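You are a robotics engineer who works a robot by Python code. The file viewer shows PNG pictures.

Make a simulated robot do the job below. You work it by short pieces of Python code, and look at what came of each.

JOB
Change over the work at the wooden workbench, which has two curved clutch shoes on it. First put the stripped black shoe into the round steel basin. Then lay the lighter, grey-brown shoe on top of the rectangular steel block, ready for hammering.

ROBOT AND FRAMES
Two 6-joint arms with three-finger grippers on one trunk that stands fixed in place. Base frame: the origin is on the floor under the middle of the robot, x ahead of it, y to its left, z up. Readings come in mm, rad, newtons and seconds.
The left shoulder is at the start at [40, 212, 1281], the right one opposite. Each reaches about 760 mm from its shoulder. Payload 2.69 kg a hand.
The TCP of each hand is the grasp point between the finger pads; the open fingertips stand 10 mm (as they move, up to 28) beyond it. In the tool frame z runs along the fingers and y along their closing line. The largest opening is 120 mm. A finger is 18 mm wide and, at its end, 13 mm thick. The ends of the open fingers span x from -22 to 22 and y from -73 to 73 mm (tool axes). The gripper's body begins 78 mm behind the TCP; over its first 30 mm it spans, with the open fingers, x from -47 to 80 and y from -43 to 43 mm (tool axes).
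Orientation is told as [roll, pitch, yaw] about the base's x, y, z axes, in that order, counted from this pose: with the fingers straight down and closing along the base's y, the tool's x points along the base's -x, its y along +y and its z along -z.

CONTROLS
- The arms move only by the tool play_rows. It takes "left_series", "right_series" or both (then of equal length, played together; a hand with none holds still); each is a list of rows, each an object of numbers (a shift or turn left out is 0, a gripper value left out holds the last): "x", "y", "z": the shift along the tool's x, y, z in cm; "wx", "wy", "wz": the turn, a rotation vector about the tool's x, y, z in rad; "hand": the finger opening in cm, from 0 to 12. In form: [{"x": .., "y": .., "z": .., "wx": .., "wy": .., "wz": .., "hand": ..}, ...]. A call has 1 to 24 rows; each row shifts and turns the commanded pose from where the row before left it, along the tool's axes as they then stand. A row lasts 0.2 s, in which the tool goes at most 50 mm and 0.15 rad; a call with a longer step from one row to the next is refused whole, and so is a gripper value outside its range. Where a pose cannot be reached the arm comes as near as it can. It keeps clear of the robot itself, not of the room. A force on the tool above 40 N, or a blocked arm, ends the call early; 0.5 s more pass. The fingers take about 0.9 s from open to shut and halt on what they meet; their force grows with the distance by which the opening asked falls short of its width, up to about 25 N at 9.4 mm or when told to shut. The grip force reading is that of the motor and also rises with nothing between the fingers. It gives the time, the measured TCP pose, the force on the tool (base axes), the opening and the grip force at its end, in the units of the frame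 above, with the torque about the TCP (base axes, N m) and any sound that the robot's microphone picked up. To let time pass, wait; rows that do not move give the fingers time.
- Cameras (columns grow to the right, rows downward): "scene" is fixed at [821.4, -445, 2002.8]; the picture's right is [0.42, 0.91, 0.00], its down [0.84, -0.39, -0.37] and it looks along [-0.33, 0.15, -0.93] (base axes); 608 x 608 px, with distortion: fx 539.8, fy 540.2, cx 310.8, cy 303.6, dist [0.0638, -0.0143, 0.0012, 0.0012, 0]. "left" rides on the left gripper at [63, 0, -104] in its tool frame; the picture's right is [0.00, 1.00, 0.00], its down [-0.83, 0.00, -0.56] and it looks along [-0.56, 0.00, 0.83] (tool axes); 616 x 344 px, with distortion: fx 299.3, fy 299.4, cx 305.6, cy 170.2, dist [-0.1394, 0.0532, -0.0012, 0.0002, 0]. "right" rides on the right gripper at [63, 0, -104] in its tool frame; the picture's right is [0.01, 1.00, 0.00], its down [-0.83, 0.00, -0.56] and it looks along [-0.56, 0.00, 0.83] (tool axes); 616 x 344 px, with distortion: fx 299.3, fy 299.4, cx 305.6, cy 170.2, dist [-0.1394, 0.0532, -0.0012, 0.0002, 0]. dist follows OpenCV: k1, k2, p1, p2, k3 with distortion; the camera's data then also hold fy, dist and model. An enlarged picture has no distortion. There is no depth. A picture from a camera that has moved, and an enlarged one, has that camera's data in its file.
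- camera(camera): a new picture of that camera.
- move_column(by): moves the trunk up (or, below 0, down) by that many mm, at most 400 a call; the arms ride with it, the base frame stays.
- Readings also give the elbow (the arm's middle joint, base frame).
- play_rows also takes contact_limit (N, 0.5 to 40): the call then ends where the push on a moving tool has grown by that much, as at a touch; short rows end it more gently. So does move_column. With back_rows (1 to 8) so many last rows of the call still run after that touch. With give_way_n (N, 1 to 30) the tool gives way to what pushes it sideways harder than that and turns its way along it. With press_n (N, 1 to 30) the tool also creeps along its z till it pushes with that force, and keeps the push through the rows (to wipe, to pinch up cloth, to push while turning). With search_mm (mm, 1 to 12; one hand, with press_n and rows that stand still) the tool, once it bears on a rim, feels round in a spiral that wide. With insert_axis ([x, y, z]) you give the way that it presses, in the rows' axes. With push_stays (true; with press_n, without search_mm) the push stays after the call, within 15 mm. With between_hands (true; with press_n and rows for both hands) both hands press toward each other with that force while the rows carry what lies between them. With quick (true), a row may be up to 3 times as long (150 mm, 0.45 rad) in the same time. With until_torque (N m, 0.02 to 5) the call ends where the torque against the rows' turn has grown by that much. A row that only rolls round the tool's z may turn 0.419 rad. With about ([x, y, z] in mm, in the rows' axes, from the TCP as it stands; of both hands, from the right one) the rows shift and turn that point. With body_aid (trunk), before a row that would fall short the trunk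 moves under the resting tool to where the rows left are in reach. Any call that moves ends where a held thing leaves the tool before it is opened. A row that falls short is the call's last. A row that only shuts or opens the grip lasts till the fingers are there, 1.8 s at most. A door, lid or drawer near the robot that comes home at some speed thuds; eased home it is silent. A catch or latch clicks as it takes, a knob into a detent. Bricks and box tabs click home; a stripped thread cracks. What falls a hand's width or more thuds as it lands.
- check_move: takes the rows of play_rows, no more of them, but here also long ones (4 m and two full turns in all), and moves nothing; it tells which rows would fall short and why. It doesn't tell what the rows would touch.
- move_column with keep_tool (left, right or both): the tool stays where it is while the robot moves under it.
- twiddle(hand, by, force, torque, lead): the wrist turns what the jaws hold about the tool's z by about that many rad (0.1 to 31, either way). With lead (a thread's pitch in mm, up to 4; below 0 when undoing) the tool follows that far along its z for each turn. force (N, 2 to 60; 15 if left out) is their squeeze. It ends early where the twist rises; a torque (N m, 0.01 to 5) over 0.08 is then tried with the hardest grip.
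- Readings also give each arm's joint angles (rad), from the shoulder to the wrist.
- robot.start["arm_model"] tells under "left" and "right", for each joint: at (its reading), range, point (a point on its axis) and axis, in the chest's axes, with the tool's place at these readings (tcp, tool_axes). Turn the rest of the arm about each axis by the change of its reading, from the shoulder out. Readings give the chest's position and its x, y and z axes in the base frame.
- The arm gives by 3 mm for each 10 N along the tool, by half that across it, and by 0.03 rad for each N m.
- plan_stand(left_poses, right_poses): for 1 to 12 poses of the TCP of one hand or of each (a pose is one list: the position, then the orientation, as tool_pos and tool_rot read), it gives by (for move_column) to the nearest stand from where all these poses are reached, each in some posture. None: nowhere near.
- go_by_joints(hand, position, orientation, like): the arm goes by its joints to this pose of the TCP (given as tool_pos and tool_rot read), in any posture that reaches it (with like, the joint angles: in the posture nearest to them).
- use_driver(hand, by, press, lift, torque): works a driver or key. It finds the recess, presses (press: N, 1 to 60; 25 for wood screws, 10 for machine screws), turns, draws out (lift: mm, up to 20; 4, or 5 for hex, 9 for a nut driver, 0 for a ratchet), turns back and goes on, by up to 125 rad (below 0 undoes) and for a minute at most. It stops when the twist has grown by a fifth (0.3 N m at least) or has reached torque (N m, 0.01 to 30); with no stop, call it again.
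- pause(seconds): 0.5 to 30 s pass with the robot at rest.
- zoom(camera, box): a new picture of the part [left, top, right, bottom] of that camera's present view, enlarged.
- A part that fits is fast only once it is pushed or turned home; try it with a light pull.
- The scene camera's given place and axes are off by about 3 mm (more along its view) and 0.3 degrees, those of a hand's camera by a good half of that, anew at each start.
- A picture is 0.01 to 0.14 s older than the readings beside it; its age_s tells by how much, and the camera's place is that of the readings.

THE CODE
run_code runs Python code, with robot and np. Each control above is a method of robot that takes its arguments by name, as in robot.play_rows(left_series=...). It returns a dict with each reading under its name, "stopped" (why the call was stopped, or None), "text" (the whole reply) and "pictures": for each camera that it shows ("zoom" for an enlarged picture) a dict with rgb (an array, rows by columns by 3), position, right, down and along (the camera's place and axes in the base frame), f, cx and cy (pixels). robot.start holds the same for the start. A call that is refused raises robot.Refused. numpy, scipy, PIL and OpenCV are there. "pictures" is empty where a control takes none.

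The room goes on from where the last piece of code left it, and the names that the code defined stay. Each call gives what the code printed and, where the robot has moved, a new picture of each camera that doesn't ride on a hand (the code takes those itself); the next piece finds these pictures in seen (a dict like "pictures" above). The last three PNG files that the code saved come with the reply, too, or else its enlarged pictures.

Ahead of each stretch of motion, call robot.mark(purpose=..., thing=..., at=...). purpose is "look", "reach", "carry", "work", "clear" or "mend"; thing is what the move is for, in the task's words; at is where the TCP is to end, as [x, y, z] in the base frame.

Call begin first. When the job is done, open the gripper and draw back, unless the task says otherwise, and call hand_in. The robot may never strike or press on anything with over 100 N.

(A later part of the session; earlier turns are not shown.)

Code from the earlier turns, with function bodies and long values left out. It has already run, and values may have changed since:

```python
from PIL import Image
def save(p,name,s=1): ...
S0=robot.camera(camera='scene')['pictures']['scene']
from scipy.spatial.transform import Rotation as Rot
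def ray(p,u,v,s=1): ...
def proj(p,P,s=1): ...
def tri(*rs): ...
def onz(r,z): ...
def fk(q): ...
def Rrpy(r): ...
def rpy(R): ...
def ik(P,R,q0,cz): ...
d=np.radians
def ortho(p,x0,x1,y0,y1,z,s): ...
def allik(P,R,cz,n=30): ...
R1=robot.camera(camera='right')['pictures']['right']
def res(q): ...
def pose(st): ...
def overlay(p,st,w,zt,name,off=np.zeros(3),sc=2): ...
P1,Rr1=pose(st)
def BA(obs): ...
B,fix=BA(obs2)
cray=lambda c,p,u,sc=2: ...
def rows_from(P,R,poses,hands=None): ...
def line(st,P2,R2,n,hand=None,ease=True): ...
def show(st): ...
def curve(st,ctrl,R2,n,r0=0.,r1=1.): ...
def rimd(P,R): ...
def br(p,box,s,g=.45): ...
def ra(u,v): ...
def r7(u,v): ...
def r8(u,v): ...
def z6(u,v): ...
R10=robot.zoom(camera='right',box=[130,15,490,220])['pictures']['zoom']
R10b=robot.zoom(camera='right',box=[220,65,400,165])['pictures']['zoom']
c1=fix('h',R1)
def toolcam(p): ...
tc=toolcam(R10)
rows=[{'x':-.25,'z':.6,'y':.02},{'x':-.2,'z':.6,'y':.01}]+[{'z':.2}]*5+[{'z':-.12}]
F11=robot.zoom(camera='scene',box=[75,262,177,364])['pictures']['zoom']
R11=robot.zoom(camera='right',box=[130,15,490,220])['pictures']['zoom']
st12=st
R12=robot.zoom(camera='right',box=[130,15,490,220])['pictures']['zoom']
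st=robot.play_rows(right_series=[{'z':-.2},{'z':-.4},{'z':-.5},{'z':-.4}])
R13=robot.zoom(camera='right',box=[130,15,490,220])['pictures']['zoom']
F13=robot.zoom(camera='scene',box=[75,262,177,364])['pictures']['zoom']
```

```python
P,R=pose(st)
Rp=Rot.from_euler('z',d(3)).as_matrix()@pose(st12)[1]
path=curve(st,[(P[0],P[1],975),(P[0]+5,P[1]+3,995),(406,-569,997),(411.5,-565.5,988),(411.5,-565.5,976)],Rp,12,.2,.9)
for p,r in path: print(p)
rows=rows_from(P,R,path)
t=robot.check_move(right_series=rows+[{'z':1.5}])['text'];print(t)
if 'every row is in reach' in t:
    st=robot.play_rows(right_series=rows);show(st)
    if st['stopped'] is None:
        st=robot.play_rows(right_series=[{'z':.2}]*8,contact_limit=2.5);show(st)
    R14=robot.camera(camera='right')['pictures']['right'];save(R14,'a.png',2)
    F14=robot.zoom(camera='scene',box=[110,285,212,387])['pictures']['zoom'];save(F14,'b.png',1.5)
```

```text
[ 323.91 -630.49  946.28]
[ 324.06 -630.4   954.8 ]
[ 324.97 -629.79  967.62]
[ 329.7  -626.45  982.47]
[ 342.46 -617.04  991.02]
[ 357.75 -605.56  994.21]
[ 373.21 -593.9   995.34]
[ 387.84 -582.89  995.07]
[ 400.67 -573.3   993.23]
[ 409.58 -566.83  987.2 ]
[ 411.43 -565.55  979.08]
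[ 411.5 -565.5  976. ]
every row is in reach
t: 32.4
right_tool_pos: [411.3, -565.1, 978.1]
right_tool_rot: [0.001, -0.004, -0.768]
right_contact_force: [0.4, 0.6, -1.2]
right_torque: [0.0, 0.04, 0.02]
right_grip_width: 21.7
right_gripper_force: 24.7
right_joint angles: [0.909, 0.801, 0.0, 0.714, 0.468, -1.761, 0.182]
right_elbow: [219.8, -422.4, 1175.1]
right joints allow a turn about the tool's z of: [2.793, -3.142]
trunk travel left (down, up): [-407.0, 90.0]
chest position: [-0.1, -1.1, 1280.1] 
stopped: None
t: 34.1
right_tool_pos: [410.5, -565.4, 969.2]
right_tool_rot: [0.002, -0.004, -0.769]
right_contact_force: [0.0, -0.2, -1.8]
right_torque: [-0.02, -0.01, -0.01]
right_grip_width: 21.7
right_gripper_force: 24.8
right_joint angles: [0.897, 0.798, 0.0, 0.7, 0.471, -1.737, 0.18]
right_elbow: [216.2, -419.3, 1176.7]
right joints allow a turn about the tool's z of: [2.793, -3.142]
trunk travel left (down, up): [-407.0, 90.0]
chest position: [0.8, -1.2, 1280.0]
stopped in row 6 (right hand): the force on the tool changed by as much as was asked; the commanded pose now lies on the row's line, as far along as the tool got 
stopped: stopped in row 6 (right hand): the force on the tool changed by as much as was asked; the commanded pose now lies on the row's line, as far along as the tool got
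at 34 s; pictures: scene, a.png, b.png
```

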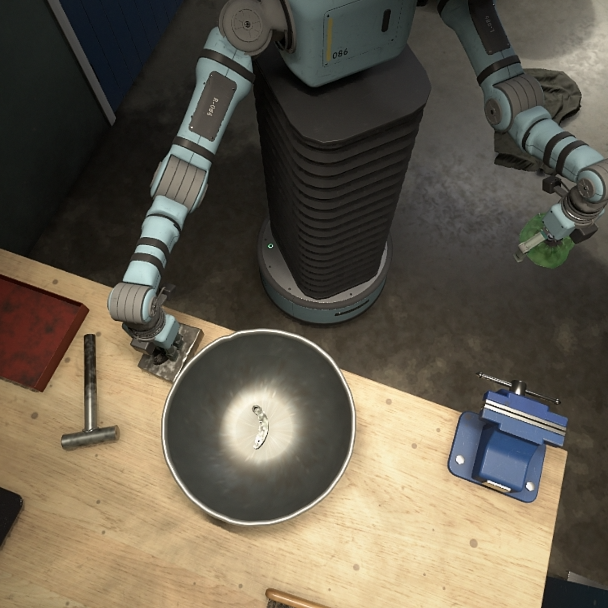

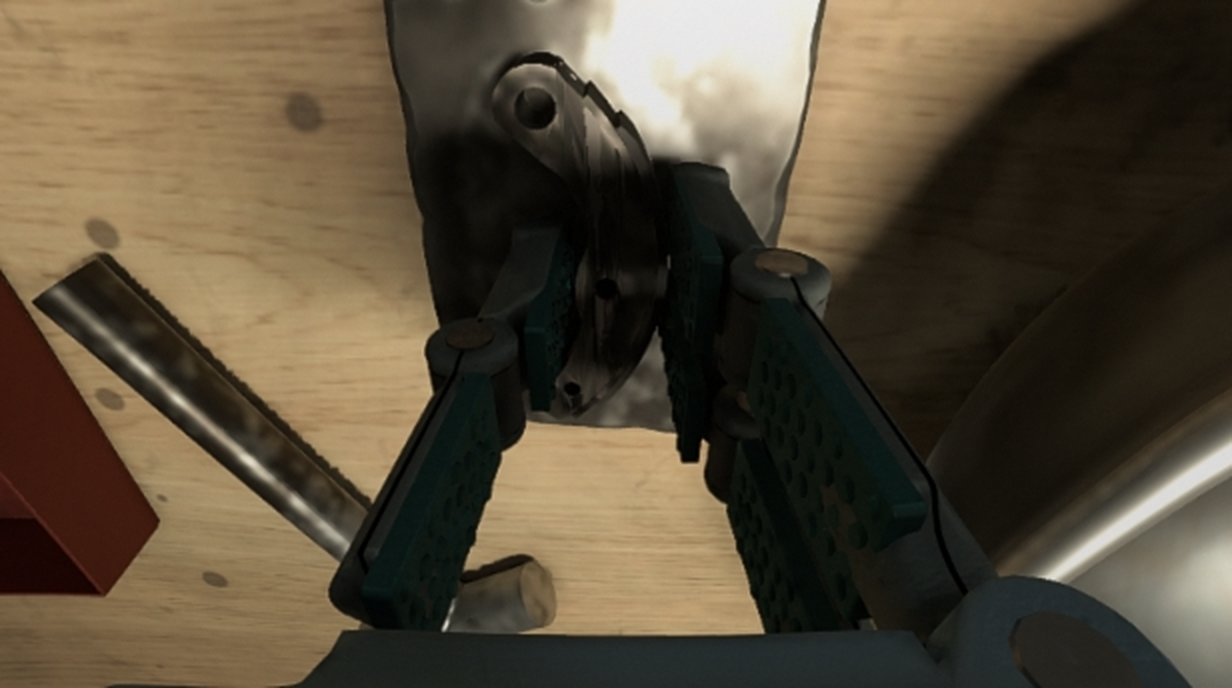

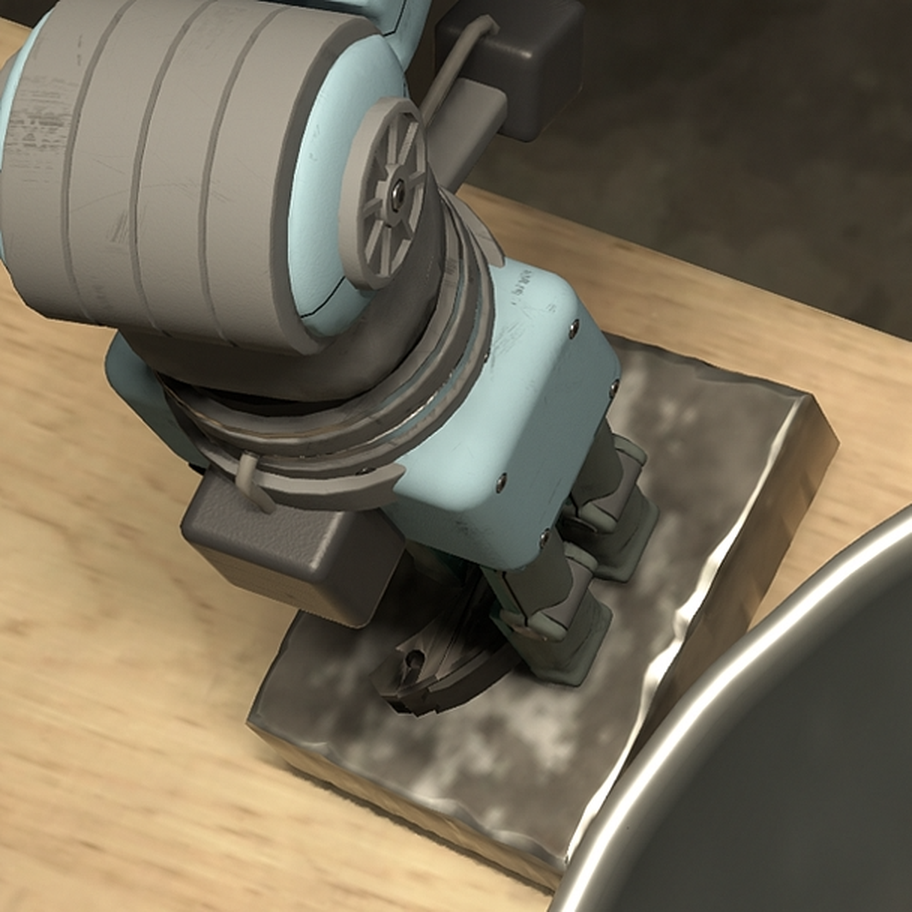

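```python
E=[365.,-505,1100]
robot.mark(purpose='clear',thing='grey-brown shoe',at=E)
P,R=pose(st)
path=curve(st,[(P[0],P[1],1020),(P[0]-8,P[1]+5,1065),E],Rrpy(d([0,-22,-44])),9,.25,1)
q=st['right_joint angles'];ok=True
for p,r in path:
    q,e,el=ik(p,r,q,1280);print(p,q,round(e,1),round(rimd(p,r)));ok&=(e<1 and rimd(p,r)>20)
rows=[{'hand':4.8}]+rows_from(P,R,path)
t=robot.check_move(right_series=rows)['text'];print(t)
if ok and 'every row is in reach' in t:
    st=robot.play_rows(right_series=rows);show(st)
    F15=robot.zoom(camera='scene',box=[100,290,210,400])['pictures']['zoom'];save(F15,'b.png',1.5)
    R15=robot.camera(camera='right')['pictures']['right'];save(R15,'a.png',2)
    S15=robot.camera(camera='scene')['pictures']['scene'];Image.fromarray(np.hstack([S0['rgb'],S15['rgb']]).astype(np.uint8)).save('c.png')
```

```text
[ 410.47 -565.38  974.73] [ 0.9   0.8   0.    0.71  0.47 -1.75  0.18] 0.0 38
[ 410.01 -565.01  989.53] [ 0.91  0.81  0.    0.75  0.48 -1.8   0.19] 0.0 51
[ 408.1  -563.17 1010.81] [ 0.91  0.83  0.    0.83  0.5  -1.87  0.22] 0.0 42
[ 403.34 -557.82 1035.16] [ 0.79  0.9   0.    1.1   0.63 -1.94  0.35] 0.0 31
[ 395.11 -547.46 1058.34] [ 0.67  0.98  0.    1.35  0.77 -1.96  0.51] 0.0 37
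[ 384.8  -533.48 1076.85] [ 0.54  1.09  0.    1.57  0.9  -1.93  0.69] 0.0 53
[ 374.92 -519.49 1089.74] [ 0.42  1.2   0.    1.75  1.01 -1.85  0.85] 0.0 67
[ 367.73 -509.03 1097.38] [ 0.32  1.31  0.    1.86  1.09 -1.76  0.98] 0.0 76
[ 365. -505. 1100.] [ 0.28  1.37  0.    1.91  1.12 -1.71  1.03] 0.0 80
every row is in reach
t: 37.2
right_tool_pos: [367.0, -505.2, 1100.0]
right_tool_rot: [-0.001, -0.382, -0.772]
right_contact_force: [-1.3, -0.1, 0.1]
right_torque: [0.0, 0.0, 0.01]
right_grip_width: 47.6
right_gripper_force: 0.0
right_joint angles: [0.307, 1.328, 0.0, 1.897, 1.096, -1.754, 1.016]
right_elbow: [85.4, -495.9, 1223.3]
right joints allow a turn about the tool's z of: [1.92, -4.014]
trunk travel left (down, up): [-407.0, 90.0]
chest position: [0.6, -0.8, 1280.0] 
stopped: None
at 37 s; pictures: scene, b.png, a.png, c.png
```

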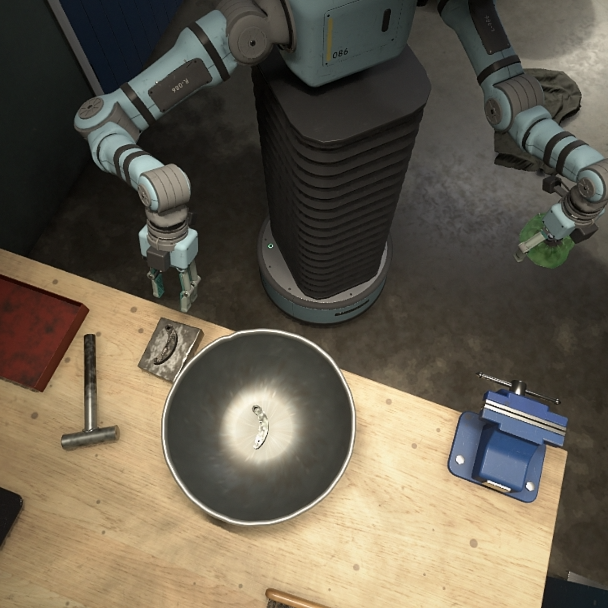

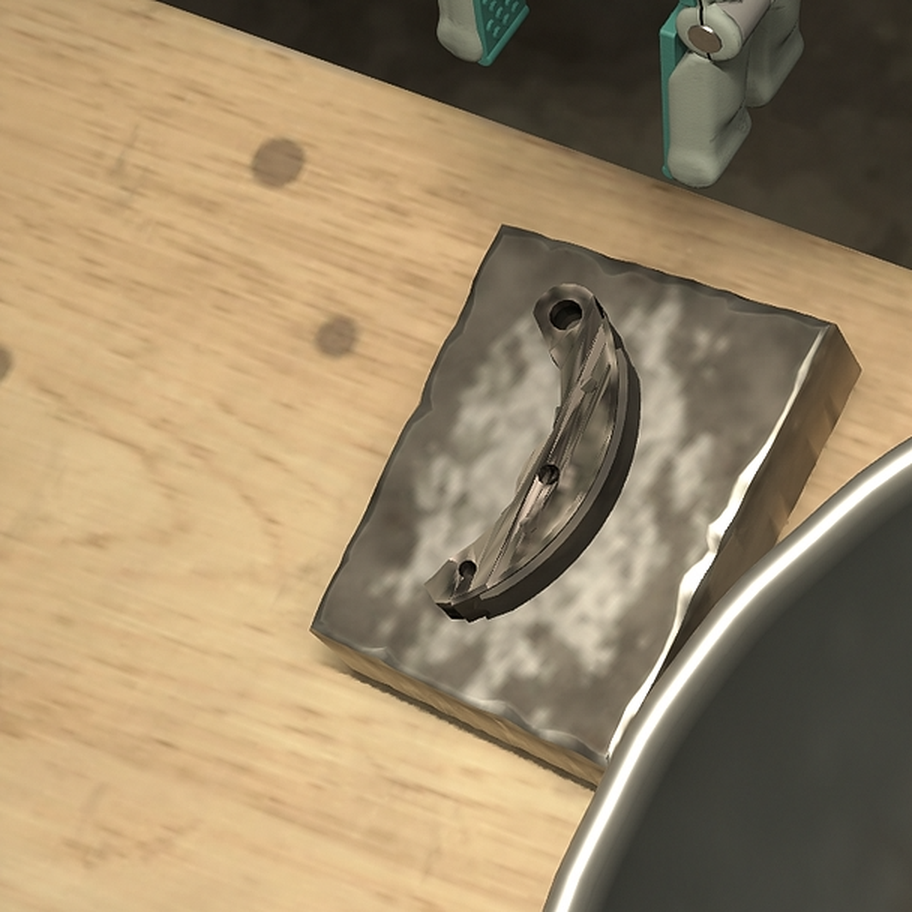

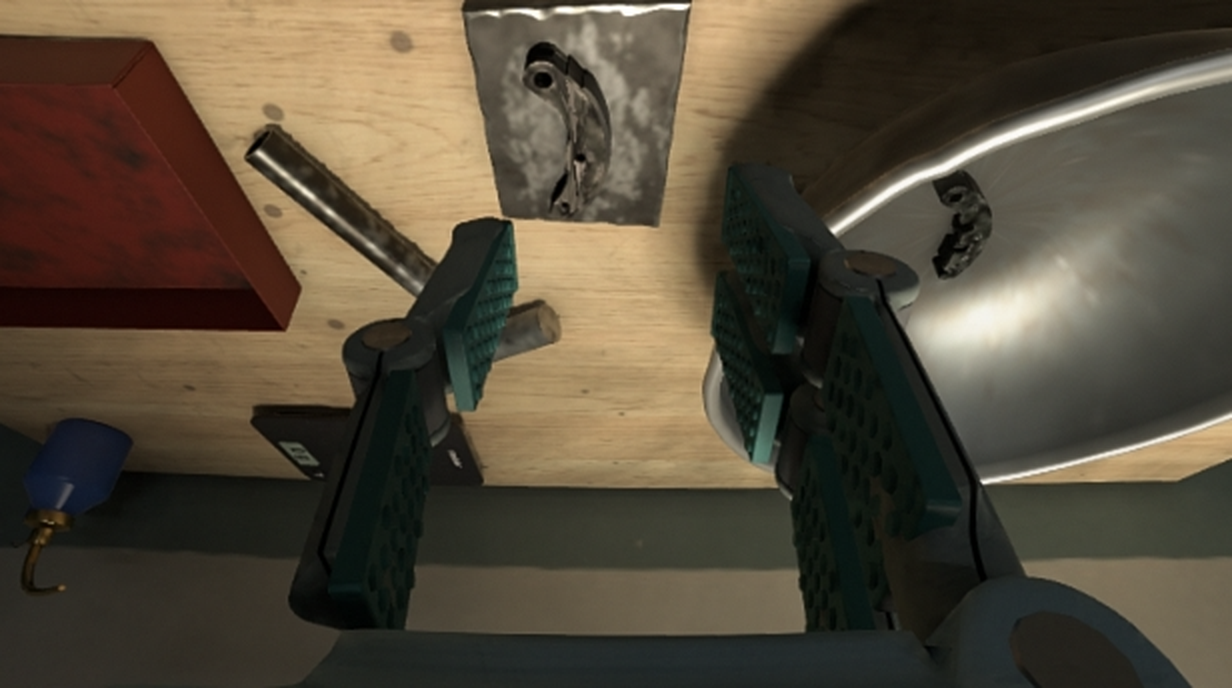

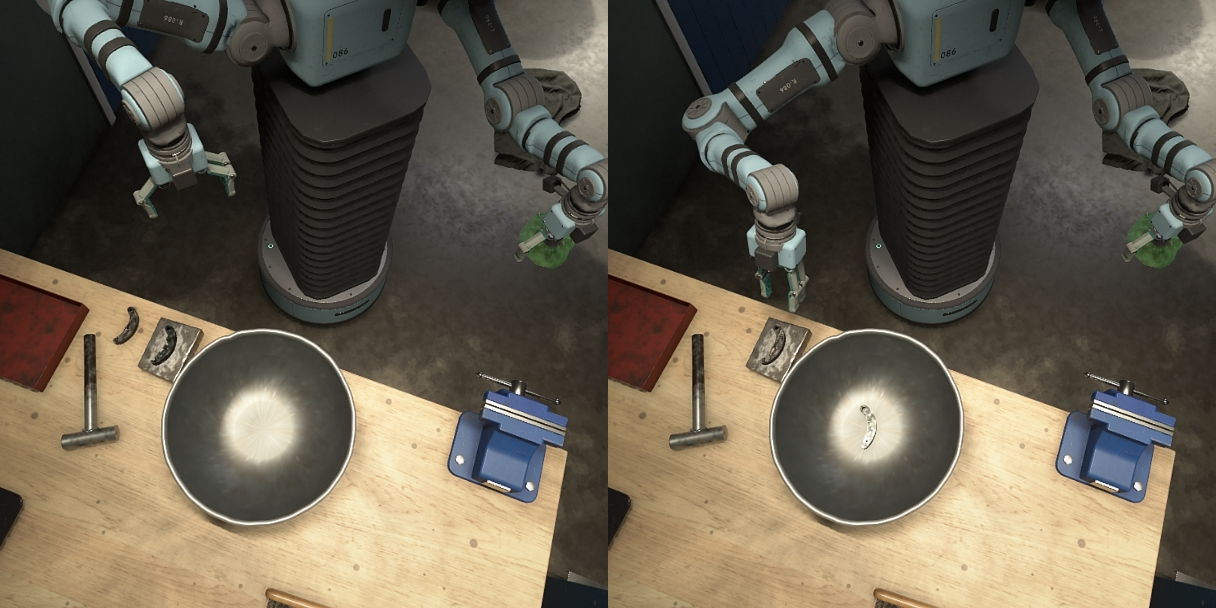

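Request:
hand_in()

```text
Handed in.
```

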